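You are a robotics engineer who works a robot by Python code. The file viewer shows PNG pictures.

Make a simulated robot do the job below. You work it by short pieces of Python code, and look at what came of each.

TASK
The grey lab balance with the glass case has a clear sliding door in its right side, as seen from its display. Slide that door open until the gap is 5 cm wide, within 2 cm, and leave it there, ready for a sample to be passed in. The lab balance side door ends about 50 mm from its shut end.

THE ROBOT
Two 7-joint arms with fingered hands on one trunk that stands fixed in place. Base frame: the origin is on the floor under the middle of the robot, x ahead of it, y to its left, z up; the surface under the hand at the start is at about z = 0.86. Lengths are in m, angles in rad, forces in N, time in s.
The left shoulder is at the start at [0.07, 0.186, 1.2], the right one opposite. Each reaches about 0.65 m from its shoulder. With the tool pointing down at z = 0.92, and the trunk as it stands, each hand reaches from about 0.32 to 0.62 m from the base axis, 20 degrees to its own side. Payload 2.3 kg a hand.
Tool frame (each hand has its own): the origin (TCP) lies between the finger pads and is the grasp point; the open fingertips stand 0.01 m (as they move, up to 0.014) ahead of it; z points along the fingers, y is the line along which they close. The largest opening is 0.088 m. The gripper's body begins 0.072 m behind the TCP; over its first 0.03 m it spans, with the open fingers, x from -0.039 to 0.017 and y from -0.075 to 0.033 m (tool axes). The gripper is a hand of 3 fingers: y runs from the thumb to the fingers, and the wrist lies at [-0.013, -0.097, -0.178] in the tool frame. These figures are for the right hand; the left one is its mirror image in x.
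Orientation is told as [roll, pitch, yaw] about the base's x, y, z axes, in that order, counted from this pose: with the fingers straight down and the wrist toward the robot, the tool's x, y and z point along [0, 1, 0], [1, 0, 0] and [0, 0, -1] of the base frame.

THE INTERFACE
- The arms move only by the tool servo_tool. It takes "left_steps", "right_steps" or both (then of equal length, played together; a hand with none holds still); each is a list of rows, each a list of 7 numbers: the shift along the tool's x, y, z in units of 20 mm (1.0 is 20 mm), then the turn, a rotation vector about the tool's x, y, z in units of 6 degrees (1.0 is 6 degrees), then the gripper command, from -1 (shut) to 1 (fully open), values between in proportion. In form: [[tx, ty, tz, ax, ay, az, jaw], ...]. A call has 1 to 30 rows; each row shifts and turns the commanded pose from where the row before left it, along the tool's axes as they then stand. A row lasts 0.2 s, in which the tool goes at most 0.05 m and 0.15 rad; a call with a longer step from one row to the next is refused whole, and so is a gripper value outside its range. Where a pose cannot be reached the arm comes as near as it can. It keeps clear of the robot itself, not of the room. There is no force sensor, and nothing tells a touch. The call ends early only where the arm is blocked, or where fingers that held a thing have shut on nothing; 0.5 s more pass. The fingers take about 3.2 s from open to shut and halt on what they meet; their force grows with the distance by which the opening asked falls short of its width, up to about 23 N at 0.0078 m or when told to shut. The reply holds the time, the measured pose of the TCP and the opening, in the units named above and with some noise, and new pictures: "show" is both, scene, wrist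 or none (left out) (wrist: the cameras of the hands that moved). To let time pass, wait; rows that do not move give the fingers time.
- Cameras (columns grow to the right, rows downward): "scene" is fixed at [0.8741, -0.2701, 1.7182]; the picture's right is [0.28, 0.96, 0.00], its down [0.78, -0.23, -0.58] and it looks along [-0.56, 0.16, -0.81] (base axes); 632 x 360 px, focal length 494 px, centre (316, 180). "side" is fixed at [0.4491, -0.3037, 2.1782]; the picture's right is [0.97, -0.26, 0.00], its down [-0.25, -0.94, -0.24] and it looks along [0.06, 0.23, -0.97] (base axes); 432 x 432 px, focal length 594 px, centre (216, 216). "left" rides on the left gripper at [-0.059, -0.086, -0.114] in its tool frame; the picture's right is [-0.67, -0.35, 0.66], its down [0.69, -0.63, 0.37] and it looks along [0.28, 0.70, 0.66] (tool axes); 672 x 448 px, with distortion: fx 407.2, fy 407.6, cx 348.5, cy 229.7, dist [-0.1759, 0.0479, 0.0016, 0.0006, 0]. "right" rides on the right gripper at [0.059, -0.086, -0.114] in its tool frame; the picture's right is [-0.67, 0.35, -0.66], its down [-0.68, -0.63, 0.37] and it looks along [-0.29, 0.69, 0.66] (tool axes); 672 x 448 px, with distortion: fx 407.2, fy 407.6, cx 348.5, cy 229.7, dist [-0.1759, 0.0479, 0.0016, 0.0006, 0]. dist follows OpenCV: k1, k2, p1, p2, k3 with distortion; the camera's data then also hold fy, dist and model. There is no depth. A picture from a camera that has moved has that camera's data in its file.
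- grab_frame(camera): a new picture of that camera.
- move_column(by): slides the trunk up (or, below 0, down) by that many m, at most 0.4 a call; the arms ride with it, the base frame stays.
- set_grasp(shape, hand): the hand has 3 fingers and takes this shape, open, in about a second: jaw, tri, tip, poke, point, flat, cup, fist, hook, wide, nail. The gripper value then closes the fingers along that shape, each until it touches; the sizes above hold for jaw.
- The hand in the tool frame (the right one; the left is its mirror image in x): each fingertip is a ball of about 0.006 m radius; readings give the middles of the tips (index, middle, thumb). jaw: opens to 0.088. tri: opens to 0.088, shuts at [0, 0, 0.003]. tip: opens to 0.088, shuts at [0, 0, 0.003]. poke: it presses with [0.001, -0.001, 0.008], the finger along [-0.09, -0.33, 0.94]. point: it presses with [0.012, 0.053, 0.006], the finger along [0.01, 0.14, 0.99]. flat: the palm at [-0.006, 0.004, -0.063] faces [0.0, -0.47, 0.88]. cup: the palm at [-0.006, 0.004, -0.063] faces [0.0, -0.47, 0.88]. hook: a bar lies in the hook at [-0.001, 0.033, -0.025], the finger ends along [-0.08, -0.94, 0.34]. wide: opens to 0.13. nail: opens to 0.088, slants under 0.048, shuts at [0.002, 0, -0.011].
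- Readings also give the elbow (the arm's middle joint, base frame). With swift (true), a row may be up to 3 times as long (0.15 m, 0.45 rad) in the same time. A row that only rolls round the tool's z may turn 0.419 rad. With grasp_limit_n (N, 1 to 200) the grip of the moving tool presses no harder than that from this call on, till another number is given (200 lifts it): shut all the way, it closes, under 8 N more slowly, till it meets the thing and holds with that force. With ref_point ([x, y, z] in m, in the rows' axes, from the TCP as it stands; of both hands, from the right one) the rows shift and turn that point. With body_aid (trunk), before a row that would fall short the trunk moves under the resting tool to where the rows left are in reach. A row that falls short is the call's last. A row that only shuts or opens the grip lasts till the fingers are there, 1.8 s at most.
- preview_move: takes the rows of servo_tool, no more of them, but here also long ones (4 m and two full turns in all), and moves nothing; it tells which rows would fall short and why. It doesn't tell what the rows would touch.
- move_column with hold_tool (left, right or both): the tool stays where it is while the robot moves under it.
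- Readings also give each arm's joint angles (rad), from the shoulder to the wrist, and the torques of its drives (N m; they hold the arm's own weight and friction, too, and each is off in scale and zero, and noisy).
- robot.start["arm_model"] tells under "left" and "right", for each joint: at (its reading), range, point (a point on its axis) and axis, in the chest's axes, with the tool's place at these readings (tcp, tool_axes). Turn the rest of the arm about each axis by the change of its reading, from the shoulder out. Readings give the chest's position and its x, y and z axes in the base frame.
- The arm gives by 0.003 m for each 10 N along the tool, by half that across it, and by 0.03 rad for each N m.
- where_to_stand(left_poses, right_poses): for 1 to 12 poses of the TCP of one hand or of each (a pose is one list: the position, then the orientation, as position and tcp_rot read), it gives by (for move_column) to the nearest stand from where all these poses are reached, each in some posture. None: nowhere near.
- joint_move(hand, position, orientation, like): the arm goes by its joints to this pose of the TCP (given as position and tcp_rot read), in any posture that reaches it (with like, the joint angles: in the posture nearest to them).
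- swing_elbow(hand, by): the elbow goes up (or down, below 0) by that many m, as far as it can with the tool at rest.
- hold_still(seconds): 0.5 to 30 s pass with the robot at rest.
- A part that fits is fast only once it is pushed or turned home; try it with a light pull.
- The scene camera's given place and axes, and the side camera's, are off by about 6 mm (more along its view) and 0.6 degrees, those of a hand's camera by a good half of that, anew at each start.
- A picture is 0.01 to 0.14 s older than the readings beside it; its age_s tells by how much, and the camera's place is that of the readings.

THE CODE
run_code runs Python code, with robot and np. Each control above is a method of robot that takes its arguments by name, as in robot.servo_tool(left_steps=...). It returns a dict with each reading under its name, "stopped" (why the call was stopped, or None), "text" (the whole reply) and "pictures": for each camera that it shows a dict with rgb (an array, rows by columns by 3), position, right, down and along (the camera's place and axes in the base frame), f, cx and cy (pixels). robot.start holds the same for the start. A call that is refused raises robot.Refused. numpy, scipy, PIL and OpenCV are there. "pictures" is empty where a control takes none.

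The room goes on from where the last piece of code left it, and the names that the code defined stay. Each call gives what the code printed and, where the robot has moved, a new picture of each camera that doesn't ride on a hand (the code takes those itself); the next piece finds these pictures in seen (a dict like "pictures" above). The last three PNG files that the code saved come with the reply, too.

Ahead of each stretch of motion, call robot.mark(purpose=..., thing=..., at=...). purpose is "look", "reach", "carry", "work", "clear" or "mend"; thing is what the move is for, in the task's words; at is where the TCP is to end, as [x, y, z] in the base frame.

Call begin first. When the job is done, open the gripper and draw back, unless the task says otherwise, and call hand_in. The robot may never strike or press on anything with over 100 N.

Request:
begin()

```text
The code runs in /workdir/runs/start0.
time: 0.0
left_position: [0.3626, 0.0391, 1.2339]
left_tcp_rot: [0.003, 0.002, -0.001]
left_width: 0.0877
left_shape: jaw
left_fingertips: [[-0.0056, 0.0494, 0.0021], [0.0091, 0.0499, 0.0027], [0.0004, -0.0495, 0.0011]]
left_joint angles: [2.559, 0.396, 1.388, 1.772, 1.869, 1.464, -1.812]
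left_joint torques: [4.04, 0.67, 1.77, -1.92, -0.31, -0.11, 0.04]
left_elbow: [0.1945, 0.2532, 1.3833]
right_position: [0.37, -0.2672, 1.2196]
right_tcp_rot: [0.003, 0.002, 0.0]
right_width: 0.0878
right_shape: jaw
right_fingertips: [[0.0055, 0.0488, 0.0007], [-0.0099, 0.0504, 0.0028], [-0.0006, -0.0496, 0.0013]]
right_joint angles: [2.972, 1.11, 0.794, 1.895, -1.299, -1.403, 0.639]
right_joint torques: [3.86, -3.21, 2.93, -1.61, -0.15, 0.34, 0.04]
right_elbow: [0.1077, -0.3829, 1.3111]
trunk travel left (down, up): [-0.758, 0.082]
chest position: [0.0046, -0.002, 1.1999]
chest axes: [[1.0, -0.0002, -0.0035], [0.0002, 1.0, 0.0018], [0.0035, -0.0018, 1.0]]
at 0 s; pictures: scene, side
```

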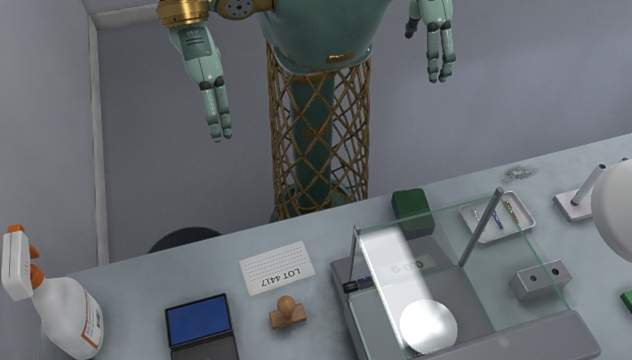

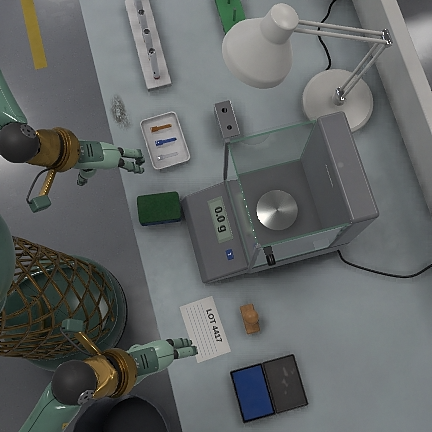

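```python
from PIL import Image
import cv2, json
S=robot.start
print(S.keys())
print(S['pictures'].keys())
for k,v in S['pictures'].items():
    print(k,{a:b for a,b in v.items() if a!='rgb'})
print(S['arm_model'])
def up(rgb,box,s,name):
    x0,y0,x1,y1=box
    im=Image.fromarray(rgb[y0:y1,x0:x1]).resize(((x1-x0)*s,(y1-y0)*s),Image.BICUBIC); im.save(name)
up(S['pictures']['scene']['rgb'],(310,170,632,360),4,'a.png')
up(S['pictures']['side']['rgb'],(170,100,400,300),5,'b.png')
```

```text
dict_keys(['stopped', 'text', 'time', 'left_position', 'left_tcp_rot', 'left_width', 'left_shape', 'left_fingertips', 'left_joint angles', 'left_joint torques', 'left_elbow', 'right_position', 'right_tcp_rot', 'right_width', 'right_shape', 'right_fingertips', 'right_joint angles', 'right_joint torques', 'right_elbow', 'trunk travel left (down, up)', 'chest position', 'chest axes', 'pictures', 'arm_model'])
dict_keys(['scene', 'right', 'left', 'side'])
scene {'position': array([ 0.8741, -0.2701,  1.7182]), 'right': array([0.2819, 0.9595, 0.    ]), 'down': array([ 0.7791, -0.2289, -0.5837]), 'along': array([-0.56  ,  0.1645, -0.812 ]), 'f': 494.5, 'cx': 316.0, 'cy': 180.0, 'age_s': 0.117}
right {'position': array([ 0.2844, -0.2086,  1.3344]), 'right': array([ 0.3483, -0.6726,  0.6529]), 'down': array([-0.6307, -0.6835, -0.3677]), 'along': array([ 0.6935, -0.2837, -0.6622]), 'f': 407.2, 'cx': 348.5, 'cy': 229.7, 'fy': 407.6, 'dist': array([-0.1759,  0.0479,  0.0016,  0.0006,  0.    ]), 'model': 'radial', 'age_s': 0.022}
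left {'position': array([ 0.2763, -0.0187,  1.3473]), 'right': array([-0.3489, -0.6686, -0.6567]), 'down': array([-0.6295,  0.6863, -0.3644]), 'along': array([ 0.6943,  0.2863, -0.6603]), 'f': 407.2, 'cx': 348.5, 'cy': 229.7, 'fy': 407.6, 'dist': array([-0.1759,  0.0479,  0.0016,  0.0006,  0.    ]), 'model': 'radial', 'age_s': 0.021}
side {'position': array([ 0.4491, -0.3037,  2.1782]), 'right': array([ 0.9658, -0.2592,  0.    ]), 'down': array([-0.2514, -0.9369, -0.2429]), 'along': array([ 0.063 ,  0.2346, -0.97  ]), 'f': 593.5, 'cx': 216.0, 'cy': 216.0, 'age_s': 0.08}
{'left': {'at': [2.55953, 0.39689, 1.38789, 1.77133, 1.86977, 1.46503, -1.81165], 'range': [[-1.15192, 2.96706], [-0.40143, 2.56563], [-2.56563, 2.56563], [0.03491, 2.51327], [-2.86234, 2.86234], [-2.00713, 2.00713], [-3.00197, 3.00197]], 'point': [[0.0658, 0.1344, -0.0003], [0.0658, 0.1881, -0.0004], [0.1004, 0.2147, 0.0526], [0.1895, 0.256, 0.1812], [0.2196, 0.1953, 0.2038], [0.2558, 0.0567, 0.2128], [0.2892, 0.0565, 0.169]], 'axis': [[0.0, -1.0, 0.0018], [-0.8372, 0.001, 0.5469], [-0.5044, -0.3879, -0.7715], [0.7848, 0.1667, -0.5969], [-0.2524, 0.9656, -0.0623], [0.7721, 0.2398, 0.5885], [-0.6066, 0.0021, 0.795]], 'slides': [False, False, False, False, False, False, False], 'tcp': [0.3538, 0.0435, 0.0356], 'tool_axes': [[0.0002, 1.0, -0.0025], [1.0, -0.0002, 0.006], [0.006, -0.0025, -1.0]]}, 'right': {'at': [2.97142, 1.10968, 0.79447, 1.89578, -1.29887, -1.40255, 0.63827], 'range': [[-1.15192, 2.96706], [-0.40143, 2.56563], [-2.56563, 2.56563], [0.03491, 2.51327], [-2.86234, 2.86234], [-2.00713, 2.00713], [-3.00197, 3.00197]], 'point': [[0.0658, -0.13, 0.0002], [0.0658, -0.1838, 0.0003], [0.0708, -0.2452, 0.0305], [0.101, -0.3811, 0.1129], [0.1579, -0.3586, 0.1496], [0.263, -0.2743, 0.1993], [0.2963, -0.2744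, 0.1556]], 'axis': [[0.0, -1.0, 0.0018], [0.9861, -0.0003, -0.1659], [0.0738, -0.8948, 0.4404], [-0.5995, 0.3131, 0.7366], [0.7317, 0.5874, 0.3459], [0.4735, -0.803, 0.3619], [0.6059, -0.0013, -0.7955]], 'slides': [False, False, False, False, False, False, False], 'tcp': [0.3608, -0.2619, 0.022], 'tool_axes': [[0.0006, 1.0, -0.0012], [1.0, -0.0005, 0.0052], [0.0052, -0.0012, -1.0]]}}
at 0 s; pictures: a.png, b.png
```

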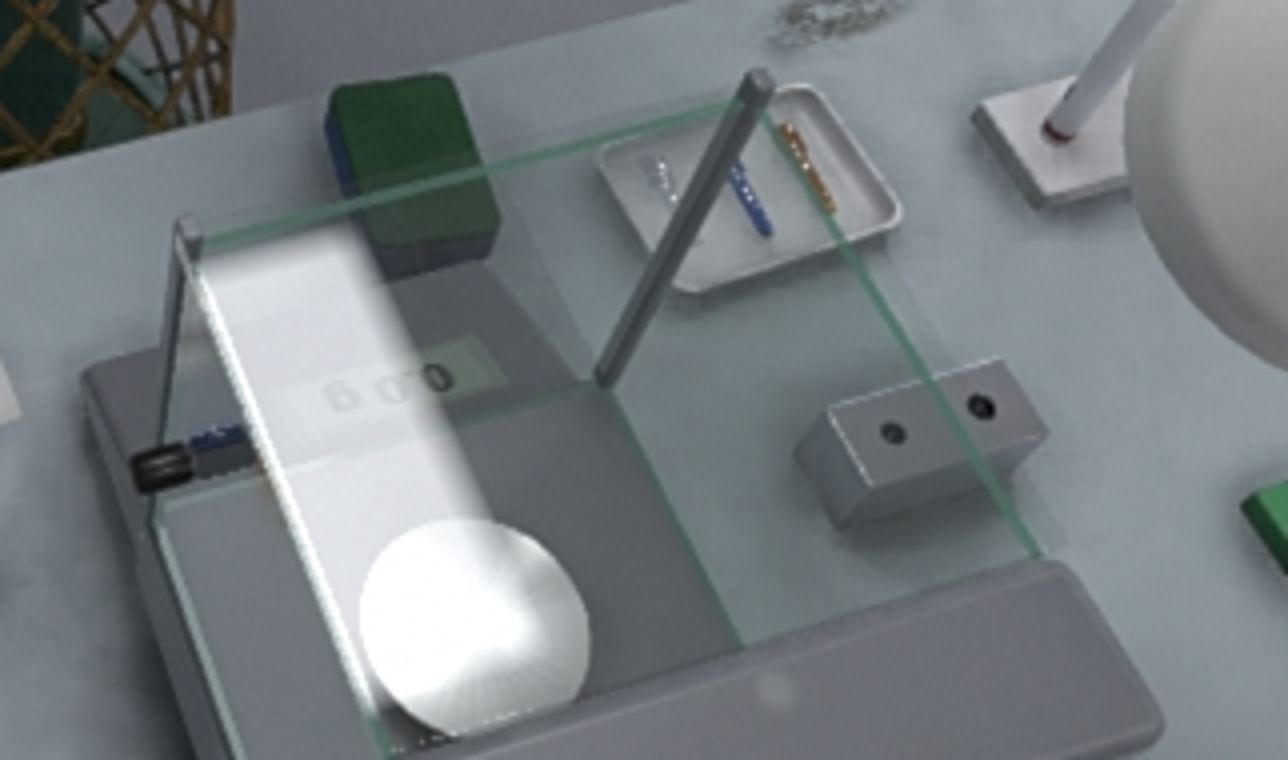

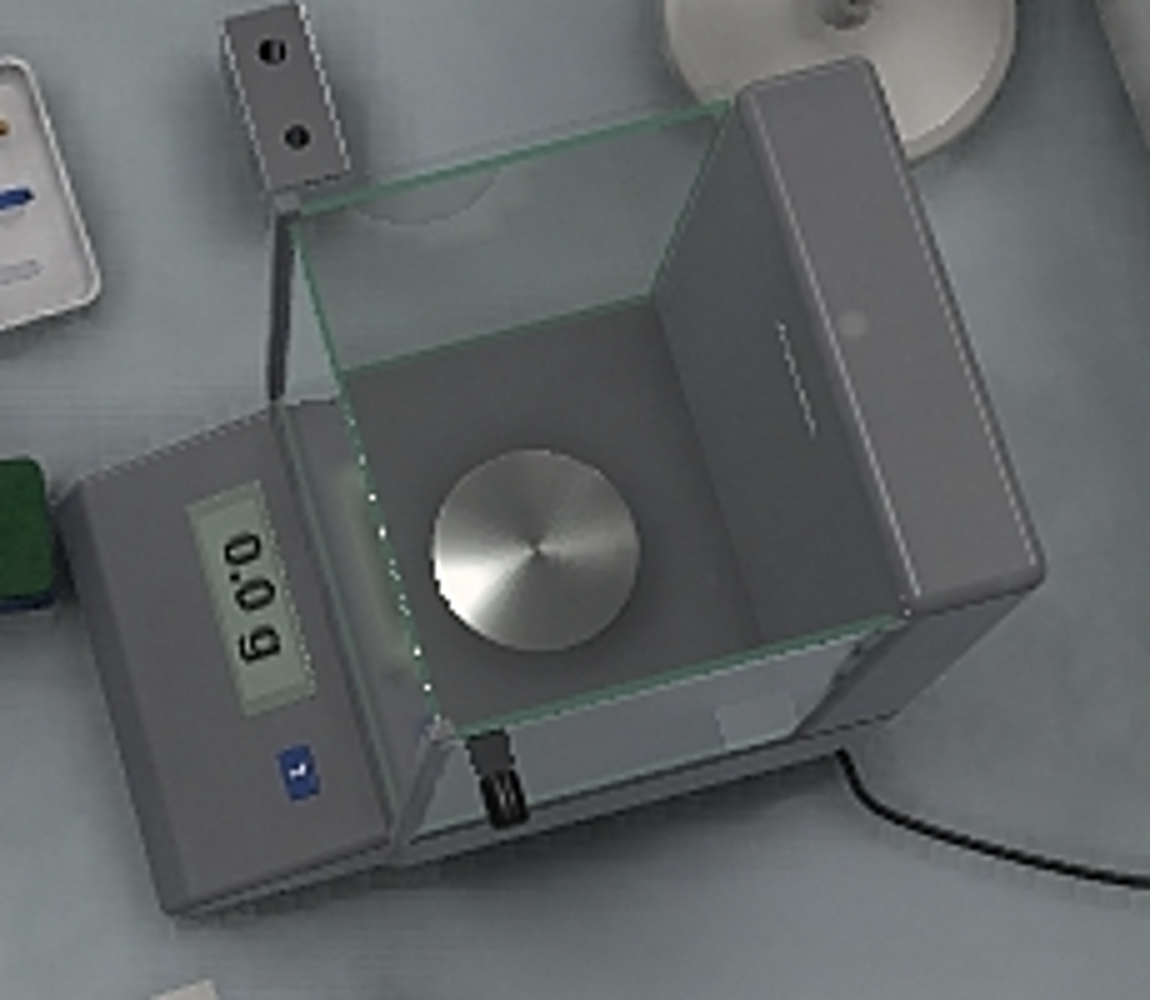

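```python
Image.fromarray(S['pictures']['right']['rgb']).resize((1344,896),Image.BICUBIC).save('r.png')
Image.fromarray(S['pictures']['left']['rgb']).resize((1344,896),Image.BICUBIC).save('l.png')
```

```text
at 0 s; pictures: r.png, l.png
```

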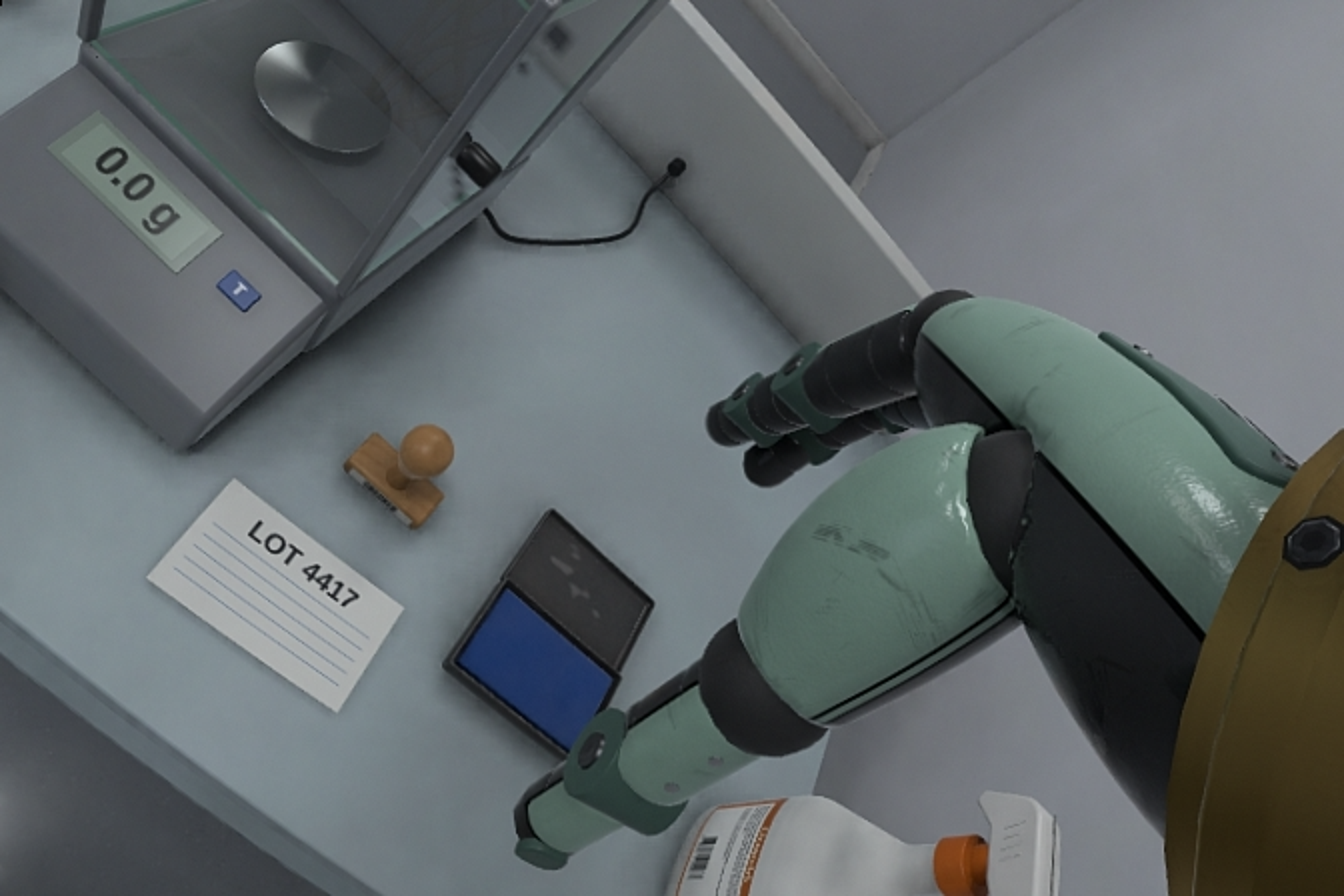

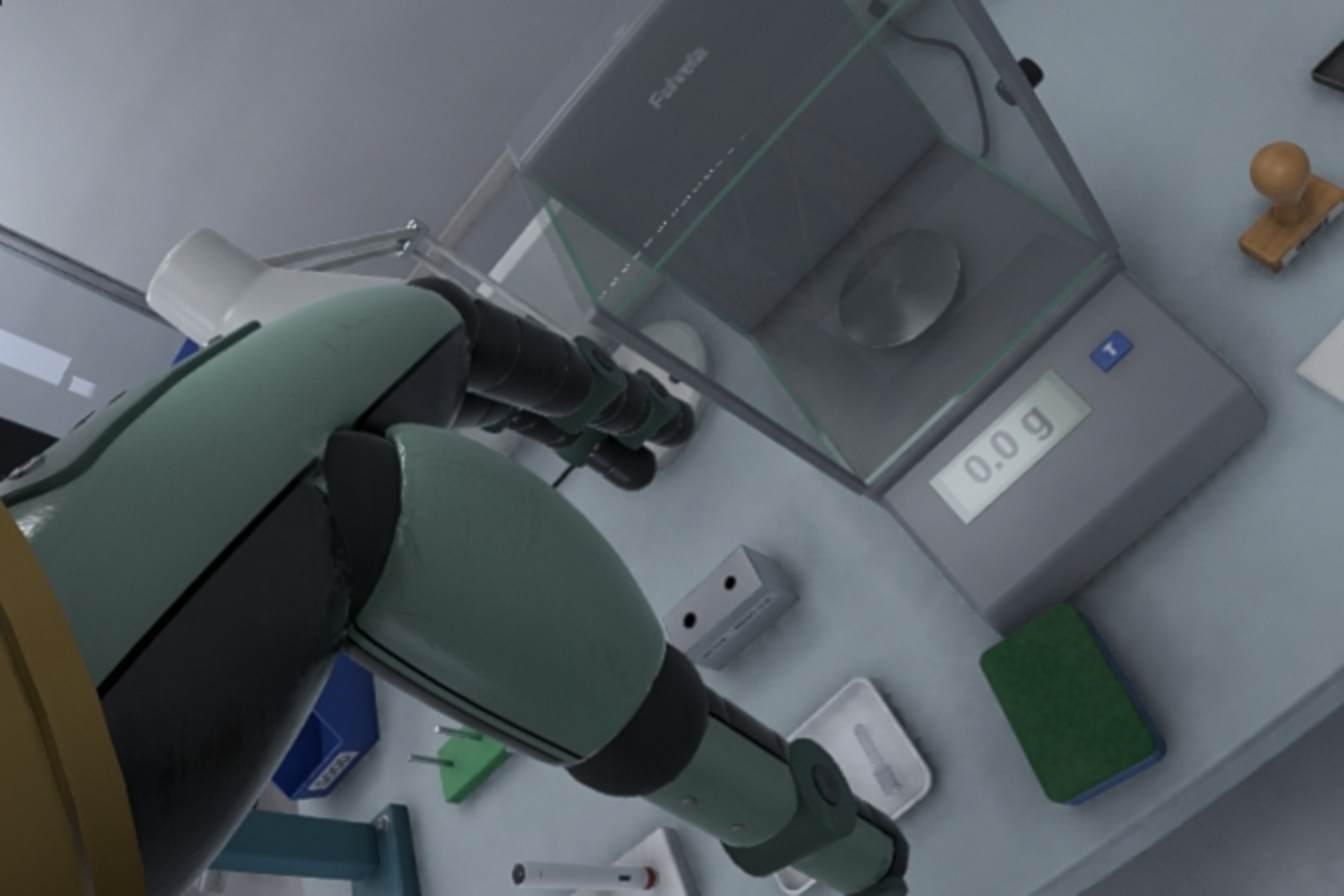

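```python
def avg(cam,n=6):
    fs=[]
    for i in range(n):
        r=robot.grab_frame(camera=cam)
        p=r['pictures'][cam]; fs.append(p['rgb'].astype(float))
    q=dict(p); q['rgb']=np.clip(np.mean(fs,0),0,255).astype(np.uint8); return q
P0={c:avg(c) for c in ['scene','side','right','left']}
from PIL import ImageDraw
def zoom(p,box,s,name=None,gamma=1.0,grid=10,pts=None):
    x0,y0,x1,y1=box
    a=(255*(p['rgb'][y0:y1,x0:x1]/255.)**gamma).astype(np.uint8)
    im=Image.fromarray(a).resize(((x1-x0)*s,(y1-y0)*s),Image.BICUBIC)
    d=ImageDraw.Draw(im)
    for x in range((x0//grid+1)*grid,x1,grid):
        X=(x-x0+.5)*s; d.line([X,0,X,8],fill='yellow'); d.text((X+2,8),str(x),fill='yellow')
    for y in range((y0//grid+1)*grid,y1,grid):
        Y=(y-y0+.5)*s; d.line([0,Y,8,Y],fill='yellow'); d.text((10,Y-5),str(y),fill='yellow')
    if pts is not None:
        for u,v in pts:
            X=(u-x0+.5)*s;Y=(v-y0+.5)*s; d.ellipse([X-2,Y-2,X+2,Y+2],outline='red')
    if name: im.save(name)
    return im
ims=[zoom(P0['scene'],(330,265,380,315),12,gamma=.7),zoom(P0['side'],(240,230,290,280),12,gamma=.7),zoom(P0['right'],(215,55,265,105),12,gamma=.7),zoom(P0['left'],(485,15,535,65),12,gamma=.7)]
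M=Image.new('RGB',(1200,1200))
for i,im in enumerate(ims): M.paste(im,((i%2)*600,(i//2)*600))
M.save('m.png')
```

```text
at 0 s; pictures: m.png
```

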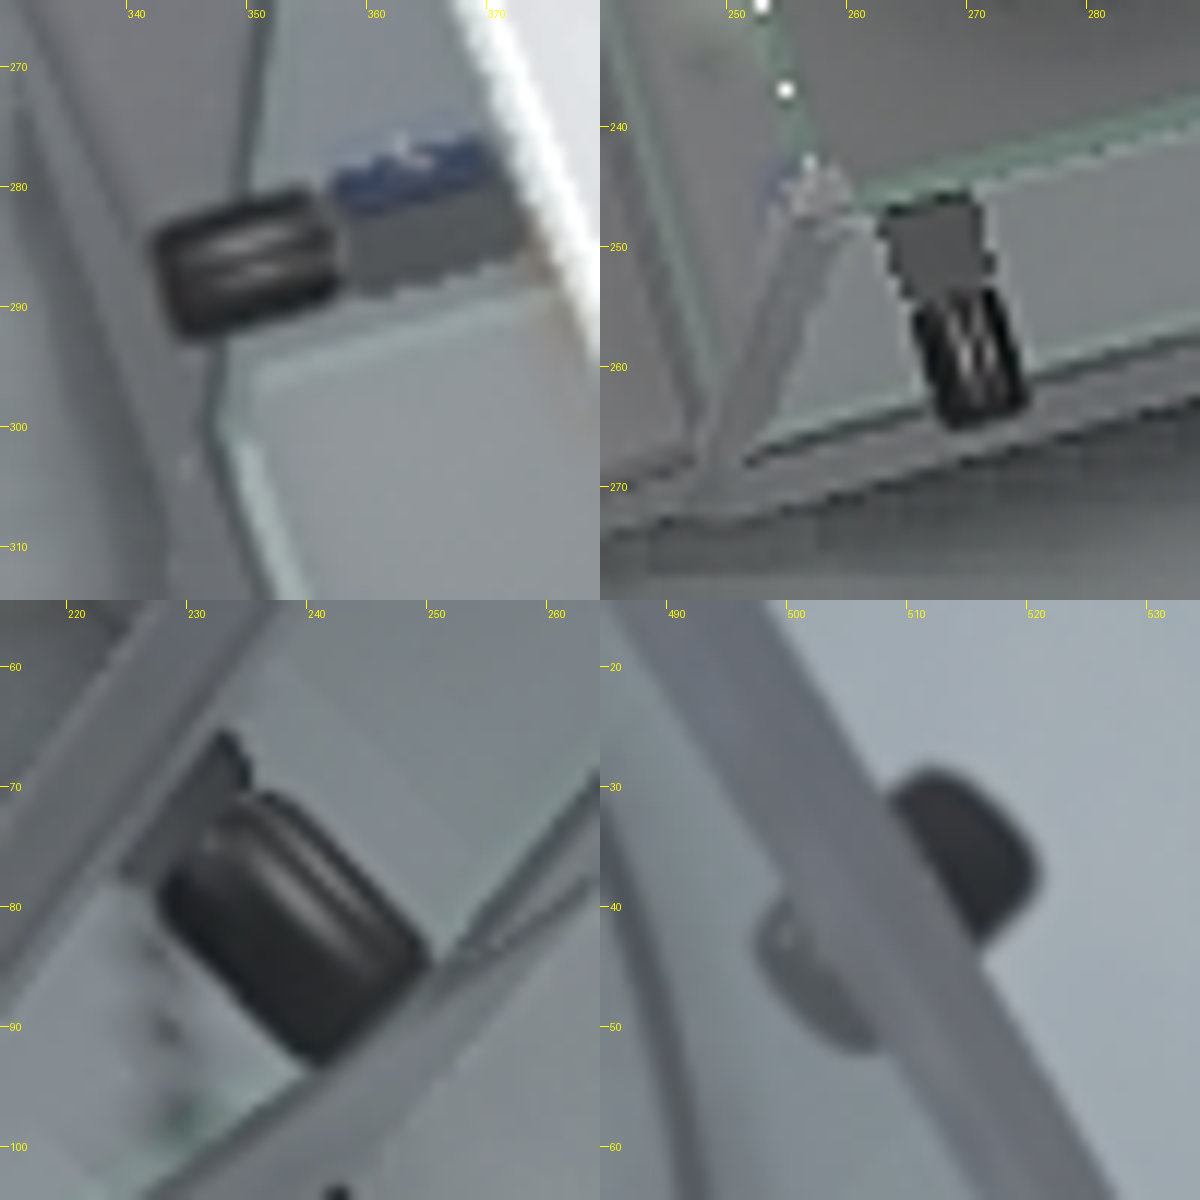

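```python
from scipy.optimize import least_squares
from scipy.spatial.transform import Rotation as Rot
def proj(p,X):
    X=np.atleast_2d(X).astype(float)
    Rm=np.array([p['right'],p['down'],p['along']])
    c=(X-p['position'])@Rm.T
    x=c[:,0]/c[:,2]; y=c[:,1]/c[:,2]
    if 'dist' in p:
        k1,k2,p1,p2,k3=p['dist']; r2=x*x+y*y; k=1+k1*r2+k2*r2*r2+k3*r2**3
        x,y=x*k+2*p1*x*y+p2*(r2+2*x*x), y*k+p1*(r2+2*y*y)+2*p2*x*y
    return np.stack([p['f']*x+p['cx'],p.get('fy',p['f'])*y+p['cy']],1)-0.5
def tri(obs,P=None,x0=(.55,-.1,1.)):
    P=P or P0
    f=lambda X: np.concatenate([proj(P[c],X)[0]-np.array(uv) for c,uv in obs.items()])
    r=least_squares(f,x0); return r.x.round(4), r.fun.round(1)
def onz(p,uv,z):
    r=least_squares(lambda X: proj(p,[X[0],X[1],z])[0]-np.array(uv),(.55,-.1)); return np.array([*r.x,z]).round(4)
F={
'knob':dict(scene=(350,286.3),side=(270.2,259.2),right=(238.6,81.7),left=(509.6,40.3)),
'T':dict(side=(229.3,254),right=(119.2,144.8),left=(555.3,175.2)),
'pan':dict(scene=(428.5,326.5),side=(276.8,209.6),right=(161,47.5),left=(449.5,143.5)),
'stampball':dict(scene=(285.5,304),side=(251,319),right=(212.6,225.2),left=(640,85.5)),
'postR_top':dict(scene=(357,226.5),side=(257,245)),
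'postL_top':dict(scene=(499,190),side=(227,140),left=(296,157)),
'postR_bot':dict(scene=(347,300),side=(248.5,268),right=(167.5,148),left=(558,127)),
'postL_bot':dict(scene=(460.5,265),side=(225,180),right=(43,19),left=(433,246)),
'backL_top_front':dict(scene=(572,309),side=(318,118)),
}
for k,o in F.items(): print(k,*tri(o))
zoom(P0['side'],(160,220,400,432),5,'a.png',gamma=.7,grid=20)
zoom(P0['right'],(0,0,360,300),4,'b.png',gamma=.7,grid=20)
zoom(P0['scene'],(150,200,450,360),5,'c.png',gamma=.7,grid=20)
```

```text
knob [ 0.6071 -0.1459  1.0581] [-3.8 -2.5  3.8  0.6 -1.5  1.6 -3.6  0.7]
T [ 0.5407 -0.0935  0.9274] [ 2.1  0.7 -3.7  1.5 -1.4 -2.9]
pan [ 0.6664 -0.0311  0.9564] [-3.9 -1.3  4.1 -0.3 -1.6  1.1 -3.4  0.8]
stampball [ 0.552  -0.2327  0.9207] [-2.6 -2.4  3.1 -1.8 -2.   3.9 -3.8 -1.1]
postR_top [ 0.5725 -0.1251  1.1523] [-0.5  0.1 -0.1 -0.6]
postL_top [0.5782 0.0716 1.1663] [-3.1 -0.6  3.6 -0.6 -1.2  1.5]
postR_bot [ 0.5785 -0.1334  0.9358] [-2.8 -3.3  5.3 -0.5 -1.2  2.6 -3.3  0.5]
postL_bot [0.58   0.0699 0.9395] [-4.   0.   4.  -2.  -3.6  1.7 -2.9 -2.2]
backL_top_front [0.7508 0.0809 1.1524] [-1.8  0.3  0.5 -3. ]
at 0 s; pictures: a.png, b.png, c.png
```

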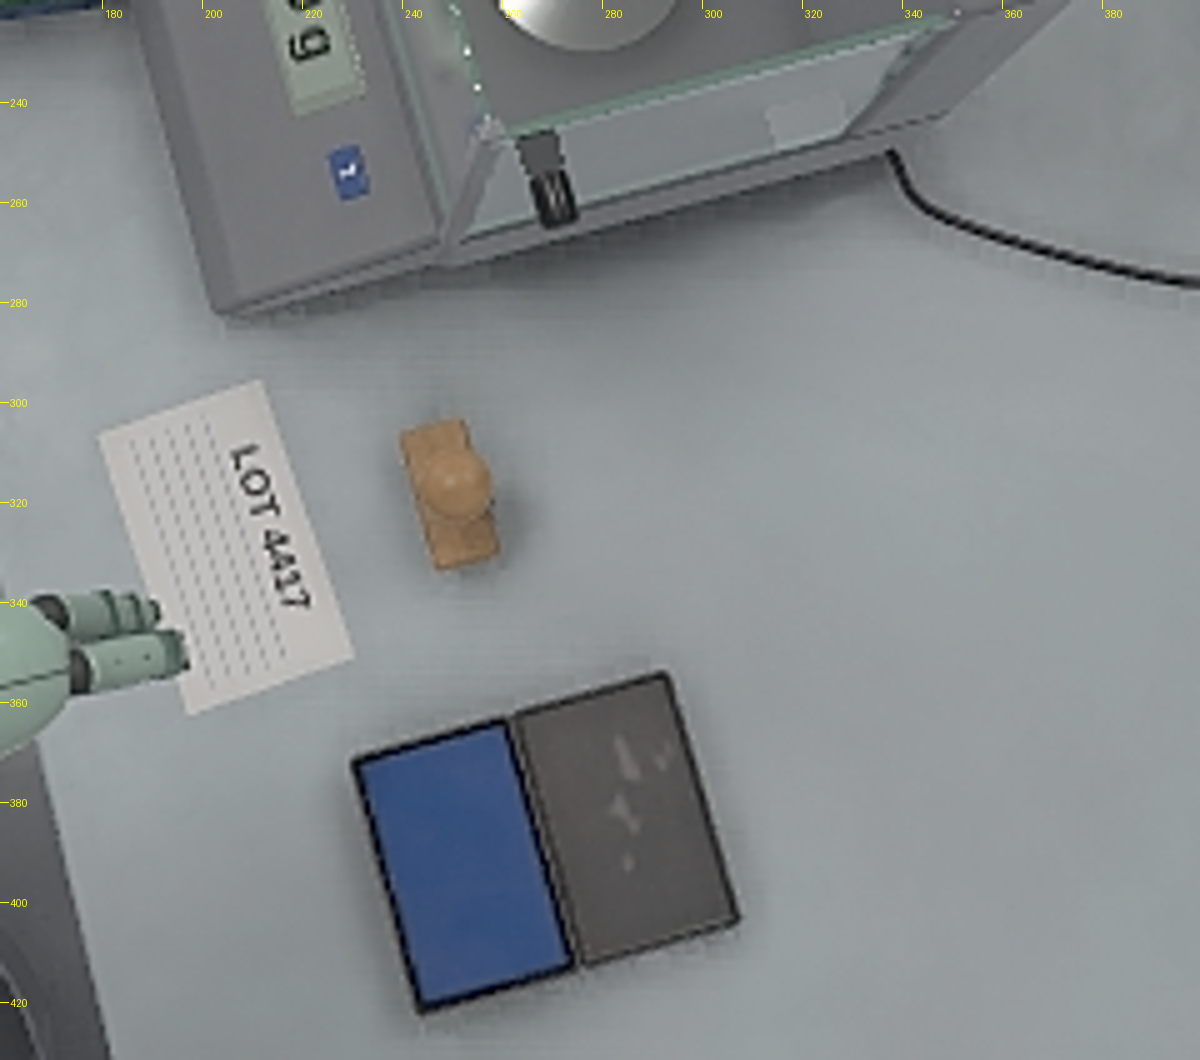

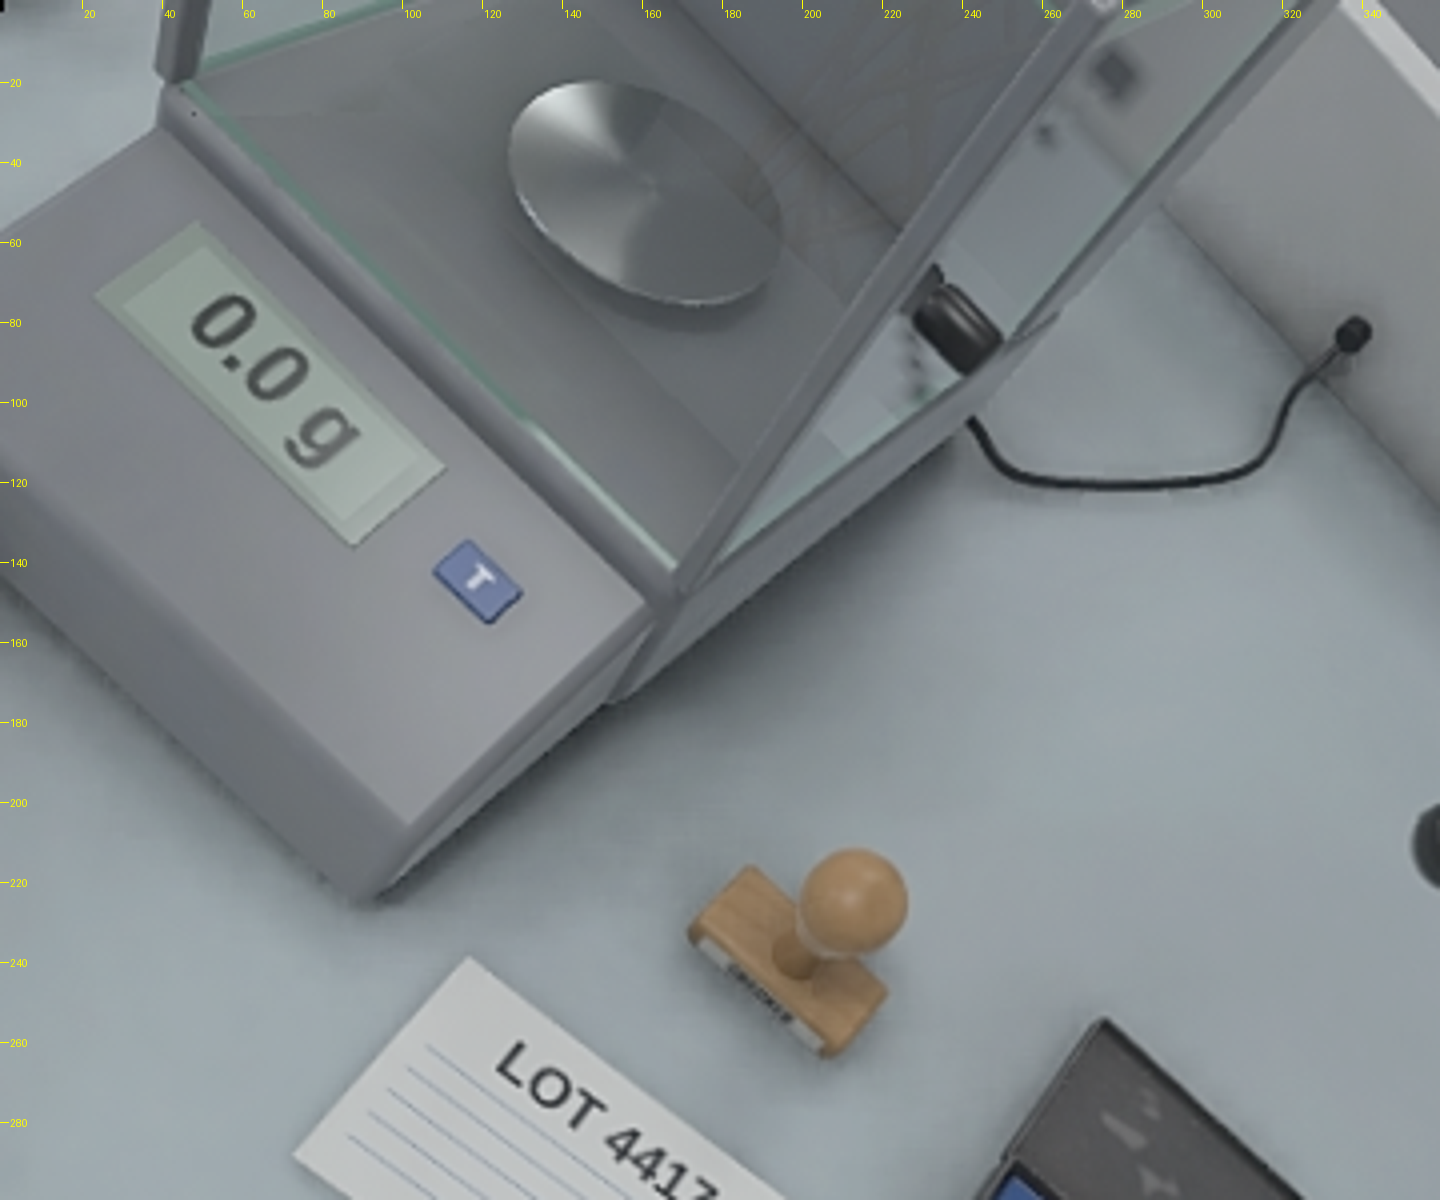

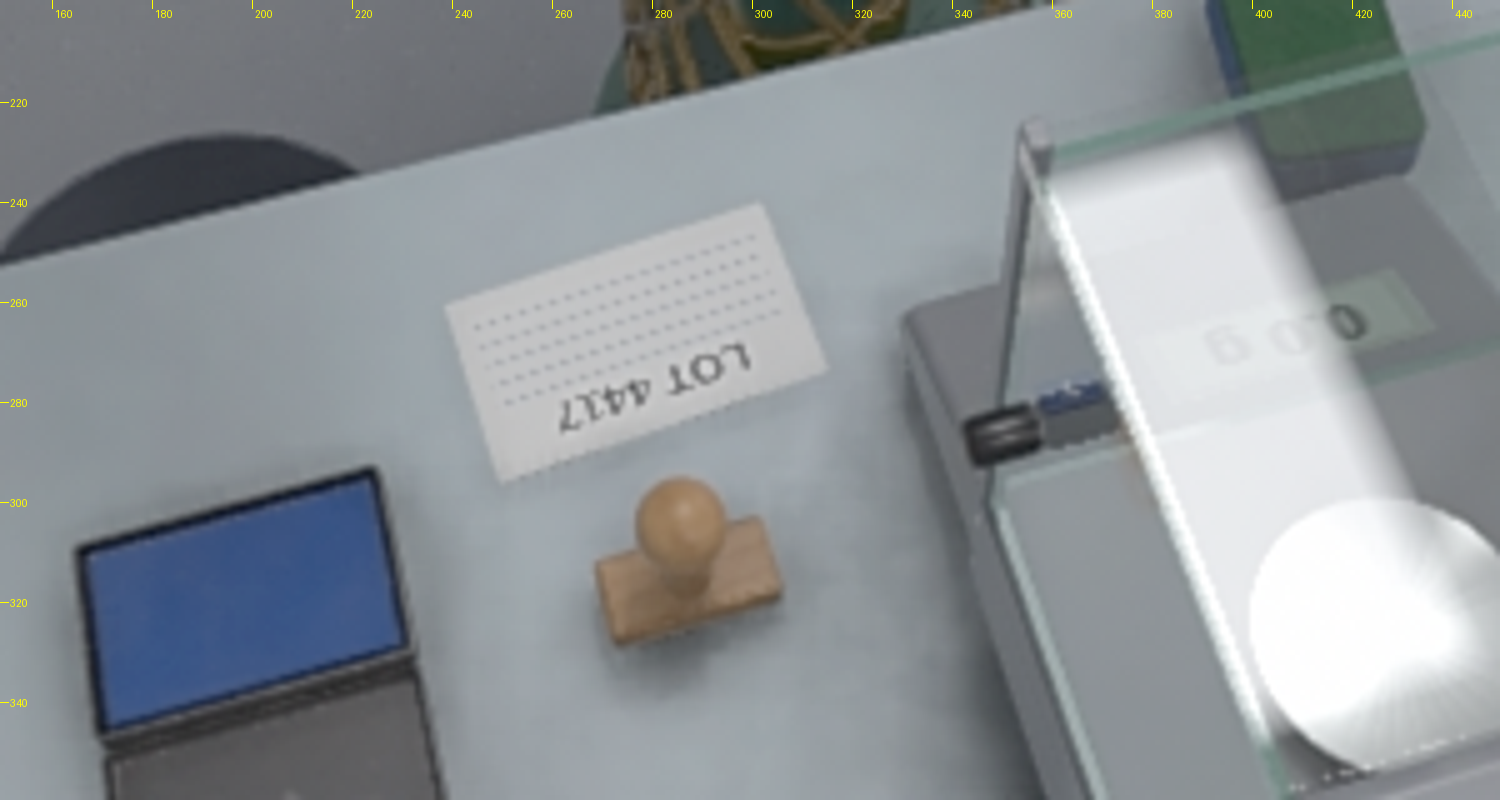

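```python
R0=np.array([[0,1,0],[1,0,0],[0,0,-1]],float).T
def rpy2R(rpy): return Rot.from_euler('xyz',rpy).as_matrix()@R0
def R2rpy(R): return Rot.from_matrix(R@R0.T).as_euler('xyz')
def pose(r,h='right'): return np.array(r[h+'_position']), rpy2R(r[h+'_tcp_rot'])
def tips(r,h='right'):
    p,R=pose(r,h); return p+np.array(r[h+'_fingertips'])@R.T
TR=tips(S);TL=tips(S,'left')
ims=[zoom(P0['scene'],(185,90,245,150),8,gamma=.7,pts=proj(P0['scene'],TR)),zoom(P0['scene'],(400,30,460,90),8,gamma=.7,pts=proj(P0['scene'],TL)),
zoom(P0['side'],(150,320,210,380),8,gamma=.7,pts=proj(P0['side'],TR)),zoom(P0['side'],(95,130,155,190),8,gamma=.7,pts=proj(P0['side'],TL)),
zoom(P0['right'],(340,180,420,260),6,gamma=.7,pts=proj(P0['right'],TR)),zoom(P0['right'],(240,368,320,448),6,gamma=.7,pts=proj(P0['right'],TR))]
M=Image.new('RGB',(1440,960))
for i,im in enumerate(ims): M.paste(im,((i%3)*480,(i//3)*480))
M.save('m.png')
zoom(P0['left'],(320,0,672,330),4,'b.png',gamma=.7,grid=20)
```

```text
at 0 s; pictures: m.png, b.png
```

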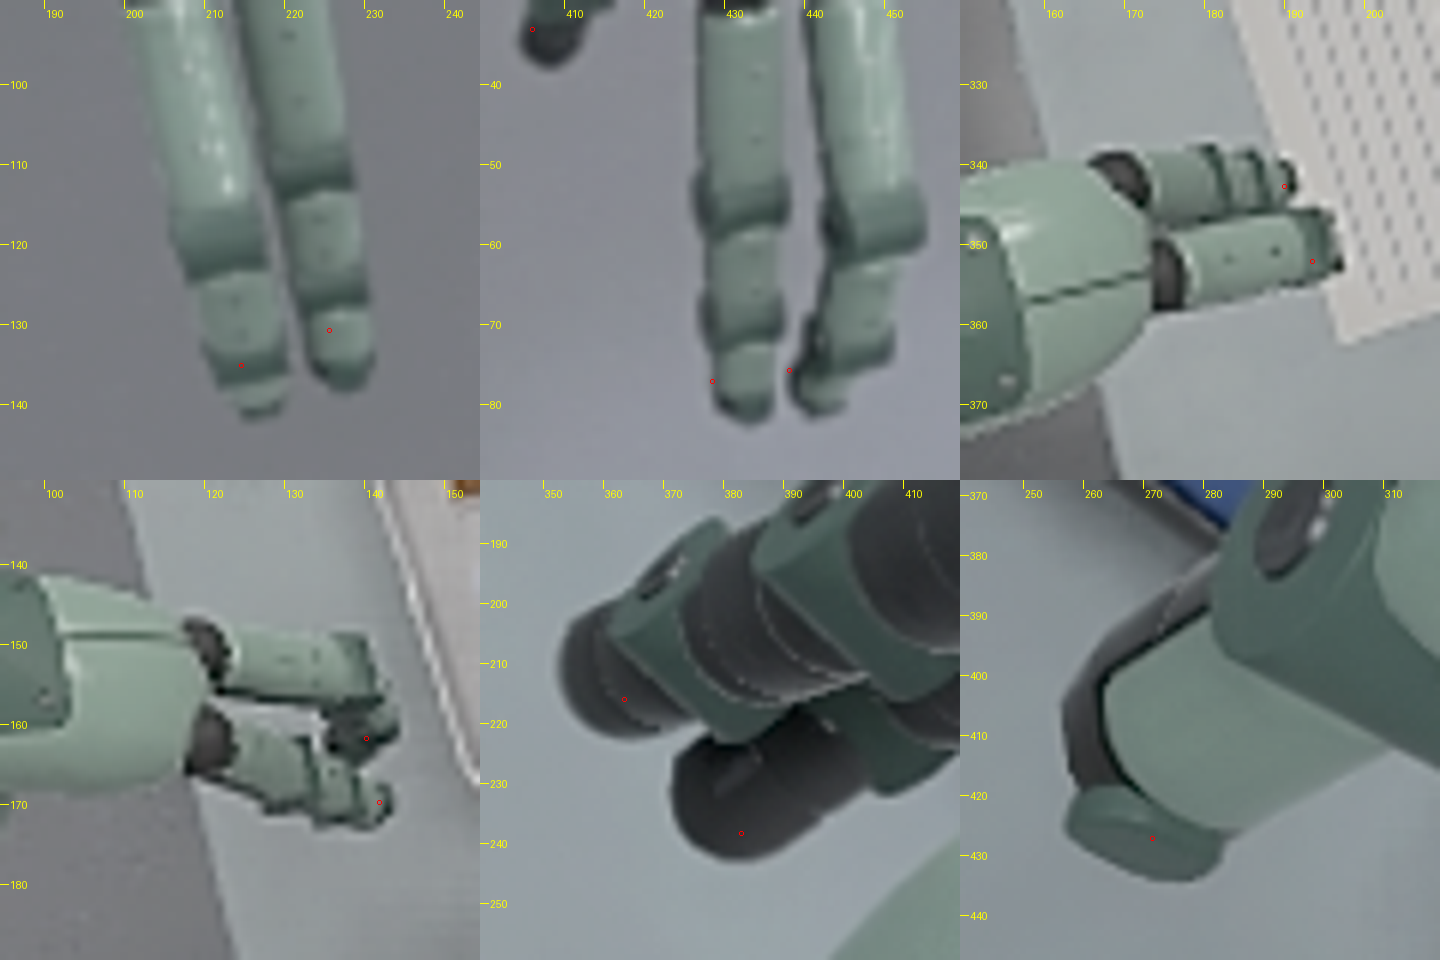

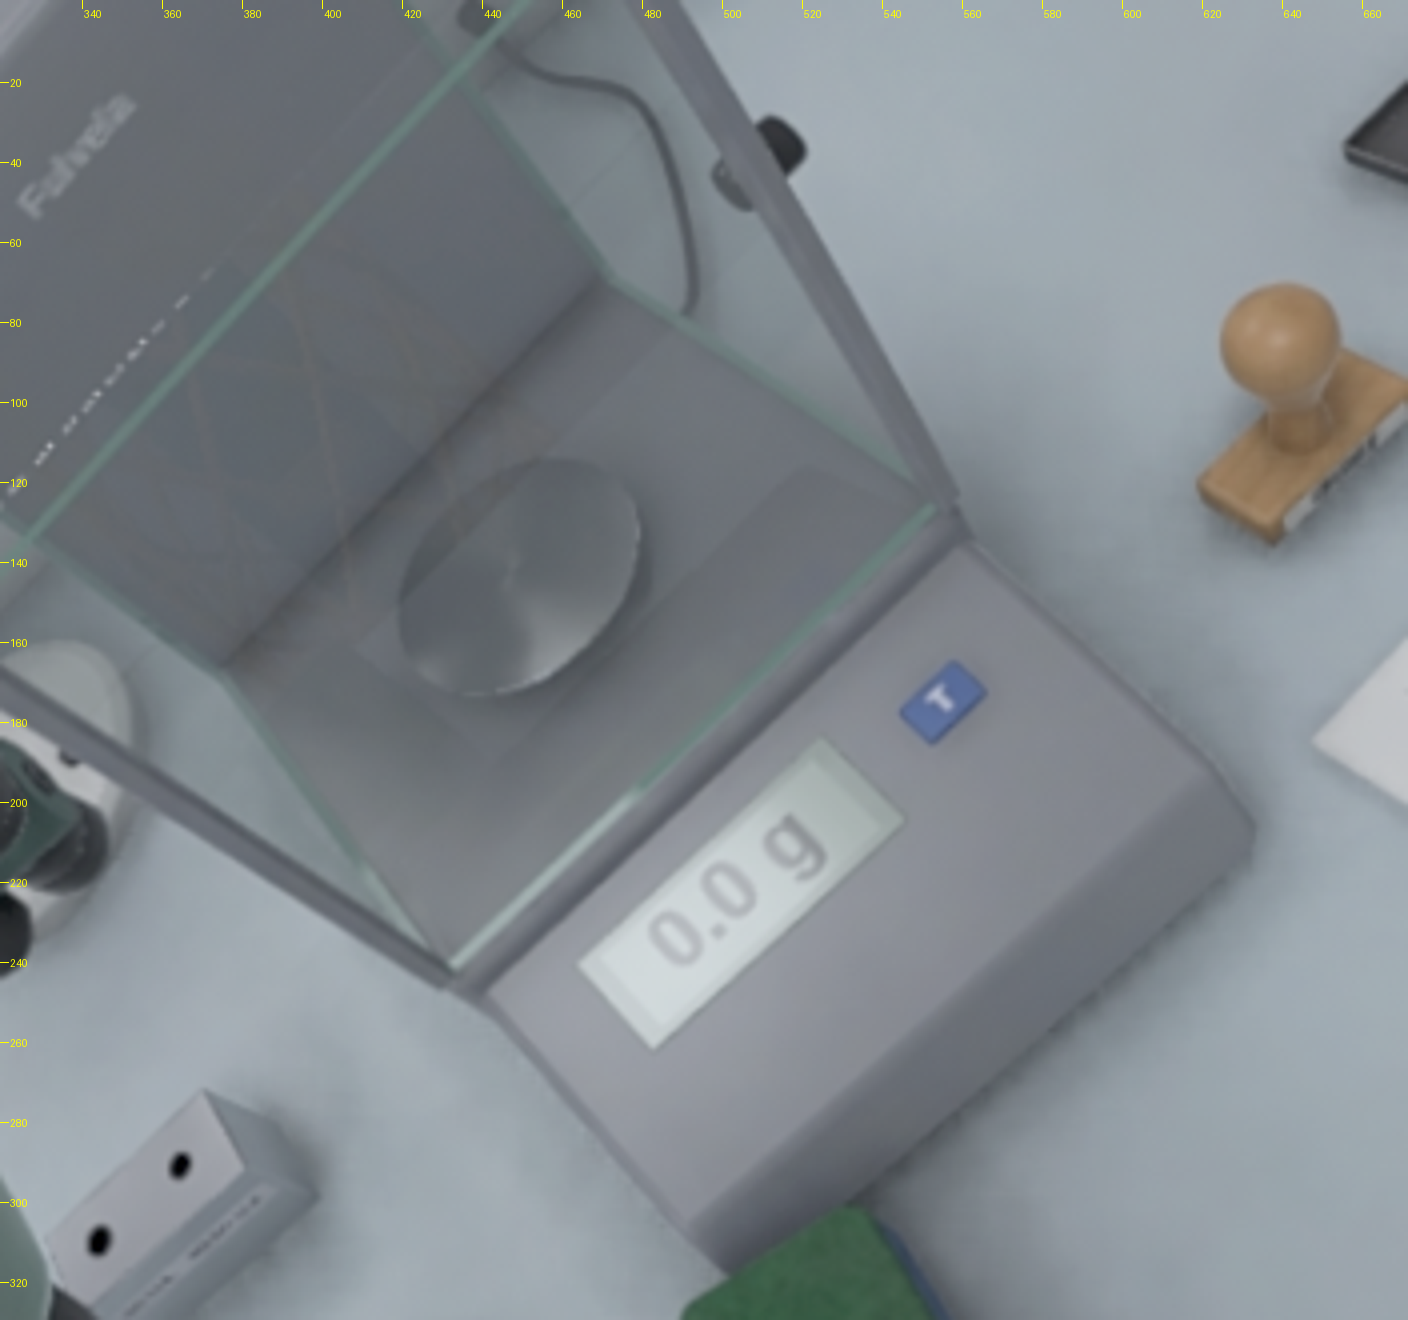

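```python
F={
'knob':dict(scene=(350,286.3),side=(270.2,259.2),right=(238.6,81.7),left=(509.3,40.3)),
'T':dict(side=(229.2,254),right=(119.0,144.5),left=(555.0,174.5)),
'pan':dict(scene=(428.3,326.5),side=(276.8,209.6),right=(160.7,47.5),left=(449.3,143.7)),
'stampball':dict(scene=(285.6,304),side=(251.2,316.5),right=(212.8,224.8),left=(639.5,85.2)),
'c1':dict(scene=(302,240),side=(179,306),right=(72.7,288)),
'c2':dict(scene=(315.3,273.3),side=(212,295.5),right=(116.7,238.3),left=(647.5,185)),
'c3':dict(scene=(250,296),side=(230.3,351),right=(201.5,303.5)),
'c4':dict(scene=(238.3,260.5),side=(197.3,362.3),right=(169,356)),
'ink1':dict(scene=(224.7,292.7),side=(229.7,371.5),right=(221,331)),
'ink2':dict(side=(293,353.7),right=(275.5,254),left=(655.5,36)),
'h1':dict(scene=(533,277.8),side=(229,126.8),left=(364.5,290.7)),
'h2':dict(scene=(555,271.3),side=(224,109.7),left=(344.3,309.5)),
'd1':dict(side=(232.7,238),right=(111,116.5),left=(524.7,184)),
'd2':dict(side=(218.5,242.3),right=(87.7,136),left=(545.7,204.3)),
'd3':dict(side=(221.5,195.7),right=(48.7,55),left=(463.5,240.3),scene=(436.5,264.5)),
'd4':dict(side=(207,201),right=(22.7,73.3),left=(482.7,262),scene=(428.7,253.3)),
'plug':dict(right=(337.7,82.8),left=(438.3,4)),
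}
names=list(F); cams=['scene','side','right','left']
known=[('scene',TR[0],(227.2,134.3)),('scene',TR[1],(216.7,138)),('scene',TL[0],(432.7,78.5)),('scene',TL[1],(441.7,77.7)),('scene',TL[2],(408.2,34.3)),
('side',TR[0],(188.3,342.3)),('side',TL[0],(140.3,169.7)),('right',TR[0],(363.5,211.3)),('right',TR[1],(382.7,231.5))]
def adj(p,d):
    q=dict(p); Rr=Rot.from_rotvec(d[3:]).as_matrix()
    q['position']=p['position']+d[:3]
    for k in ['right','down','along']: q[k]=Rr@p[k]
    return q
X0=np.array([tri(F[n])[0] for n in names])
def res(x):
    D=x[:24].reshape(4,6); X=x[24:].reshape(-1,3)
    Q={c:adj(P0[c],D[i]) for i,c in enumerate(cams)}
    r=[]
    for n,Xi in zip(names,X):
        for c,uv in F[n].items(): r+=list((proj(Q[c],Xi)[0]-uv)/.5)
    for c,Xk,uv in known: r+=list((proj(Q[c],Xk)[0]-uv)/(1.2 if c!='right' else 3))
    for i,c in enumerate(cams):
        s=1 if i<2 else .6
        r+=list(D[i,:3]/(.005*s))+list(D[i,3:]/(.008*s))
    zc=[X[names.index(n),2] for n in ['c1','c2','c3','c4']]
    r+=list((np.array(zc)-np.mean(zc))/.0005)+[(np.mean(zc)-.86)/.006]
    return np.array(r)
sol=least_squares(res,np.concatenate([np.zeros(24),X0.ravel()]),loss='soft_l1')
D=sol.x[:24].reshape(4,6); X=sol.x[24:].reshape(-1,3)
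print(D.round(4)); print(np.sqrt(np.mean(sol.fun**2)))
for n,x in zip(names,X): print(n,x.round(4))
Q0={c:adj(P0[c],D[i]) for i,c in enumerate(cams)}
cov=np.linalg.inv(sol.jac.T@sol.jac); print(np.sqrt(np.diag(cov))[24:27])
for k,o in {'postR_top':dict(scene=(356.5,226),side=(257.3,245.5)),
'postL_top':dict(scene=(499,190),side=(227,140),left=(296,157)),
'postR_bot':dict(side=(248.5,268),right=(168.5,146),left=(557,124)),
'postL_bot':dict(scene=(460.5,265),side=(225,180),right=(43,19),left=(431,245)),
'knob_out':dict(scene=(343.3,288.3),side=(271.6,264.3),right=(245.8,88.8)),
'knob_in':dict(scene=(357,284.2),side=(268.8,254),right=(231.8,75))}.items(): print(k,*tri(o,Q0))
for uv in [(252,267.7),(329,246.5)]: print(onz(Q0['side'],uv,.935))
for uv in [(262,246.5),(348,223.7)]: print(onz(Q0['side'],uv,1.155))
for uv in [(348,302),(368,358)]: print(onz(Q0['scene'],uv,.935))
for uv in [(360,240),(404,350)]: print(onz(Q0['scene'],uv,1.155))
```

```text
[[-0.0074 -0.0007 -0.0044 -0.0012  0.0021 -0.0003]
 [-0.0011 -0.0016  0.0035 -0.0001 -0.0049  0.0002]
 [-0.0079  0.0012  0.0051  0.001   0.0028 -0.0036]
 [ 0.0022  0.0015 -0.0007 -0.0025 -0.0003  0.0064]]
0.5744886286773552
knob [ 0.6055 -0.1445  1.0595]
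T [ 0.5424 -0.091   0.9233]
pan [ 0.6626 -0.0304  0.9592]
stampball [ 0.5509 -0.2309  0.9223]
c1 [ 0.4089 -0.1651  0.8628]
c2 [ 0.4846 -0.1605  0.8629]
c3 [ 0.4932 -0.2871  0.8628]
c4 [ 0.4177 -0.293   0.8629]
ink1 [ 0.4788 -0.3269  0.8698]
ink2 [ 0.6215 -0.3279  0.8694]
h1 [0.6214 0.1974 0.9094]
h2 [0.6213 0.2413 0.9092]
d1 [ 0.5596 -0.0599  0.9263]
d2 [ 0.5276 -0.0599  0.9145]
d3 [0.5585 0.038  0.9289]
d4 [0.5273 0.0389 0.9142]
plug [ 1.0142 -0.2213  0.8992]
[0.00125453 0.00102711 0.001666  ]
postR_top [ 0.5748 -0.1315  1.1702] [ 0.1 -0.   0.   0.2]
postL_top [0.5751 0.071  1.1683] [ 0.6 -0.2 -0.2  0.2  0.3 -0.2]
postR_bot [ 0.5719 -0.1323  0.9482] [-0.1 -1.1  1.  -0.4  0.9  0.7]
postL_bot [0.576  0.0702 0.9443] [-0.4 -0.  -0.1 -2.  -0.3  0.6  0.1 -0.8]
knob_out [ 0.6056 -0.1545  1.0595] [-0.1 -0.1  0.3 -0.  -0.1  0. ]
knob_in [ 0.6055 -0.1345  1.0593] [-0.4  0.2  0.1  0.3 -0.3 -0.4]
[ 0.5802 -0.134   0.935 ]
[ 0.752  -0.1325  0.935 ]
[ 0.5842 -0.1325  1.155 ]
[ 0.7436 -0.1324  1.155 ]
[ 0.5812 -0.1325  0.935 ]
[ 0.6755 -0.1317  0.935 ]
[ 0.5874 -0.1303  1.155 ]
[ 0.7327 -0.1295  1.155 ]
at 0 s; pictures: none, as the robot has not moved
```

```python
K=np.array([0.6055,-0.1445,1.0595])
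def Rg(phi,al):
    phi,al=np.radians([phi,al])
    y=np.array([np.sin(phi),0,np.cos(phi)]); z=np.cos(al)*np.array([np.cos(phi),0,-np.sin(phi)])+np.sin(al)*np.array([0,1,0])
    return np.stack([np.cross(y,z),y,z],1)
def rows_from(p,R,poses):
    rows=[]
    for q,Rq,j in poses:
        rows.append([*(R.T@(q-p)/.02),*(Rot.from_matrix(R.T@Rq).as_rotvec()/np.radians(6)),j]); p,R=q,Rq
    return [[float(v) for v in r] for r in rows]
def jaw(w): return float(np.clip(w/.088*2-1,-1,1))
def seg(p,R,q,Rq,n,j0,j1=None,smooth=True):
    j1=j0 if j1 is None else j1
    rv=Rot.from_matrix(R.T@Rq).as_rotvec(); out=[]
    for i in range(1,n+1):
        t=i/n; s=t*t*(3-2*t) if smooth else t
        out.append((p+(q-p)*s,R@Rot.from_rotvec(rv*s).as_matrix(),j0+(j1-j0)*t))
    return out
p0,Rs=pose(S)
sh=np.array([0.0704,-0.186,1.2])
for phi,al in [(42,20),(42,24),(42,28),(45,24),(42,33)]:
    R=Rg(phi,al); g=K+[0,-.002,0]-R[:,2]*.003; e=g+[.05,0,0]
    w=e+R@[-.013,-.097,-.178]
    ps=seg(p0,Rs,g-.05*R[:,2],R,12,1,0)+[(g,R,0),(g+[.025,0,0],R,0),(e,R,0),(e+[.008,0,0],R,0)]
    r=robot.preview_move(right_steps=rows_from(p0,Rs,ps))
    print(phi,al,np.linalg.norm(w-sh).round(3),R2rpy(R).round(3),r['text'])
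```

```text
42 20 0.411 [ 0.349 -0.838  0.   ] every row is in reach
right fingertips at the last pose, as now bent (base frame): [[0.692, -0.14, 1.098], [0.697, -0.153, 1.095], [0.627, -0.146, 1.024]]
42 24 0.417 [ 0.419 -0.838 -0.   ] every row is in reach
right fingertips at the last pose, as now bent (base frame): [[0.692, -0.141, 1.098], [0.698, -0.153, 1.094], [0.627, -0.146, 1.024]]
42 28 0.424 [ 0.489 -0.838 -0.   ] every row is in reach
right fingertips at the last pose, as now bent (base frame): [[0.692, -0.141, 1.098], [0.698, -0.153, 1.094], [0.627, -0.146, 1.024]]
45 24 0.417 [ 0.419 -0.785 -0.   ] every row is in reach
right fingertips at the last pose, as now bent (base frame): [[0.694, -0.141, 1.097], [0.7, -0.153, 1.093], [0.625, -0.146, 1.026]]
42 33 0.434 [ 0.576 -0.838  0.   ] every row is in reach
right fingertips at the last pose, as now bent (base frame): [[0.692, -0.141, 1.099], [0.699, -0.152, 1.094], [0.627, -0.146, 1.024]]
at 0 s; pictures: scene, side
```

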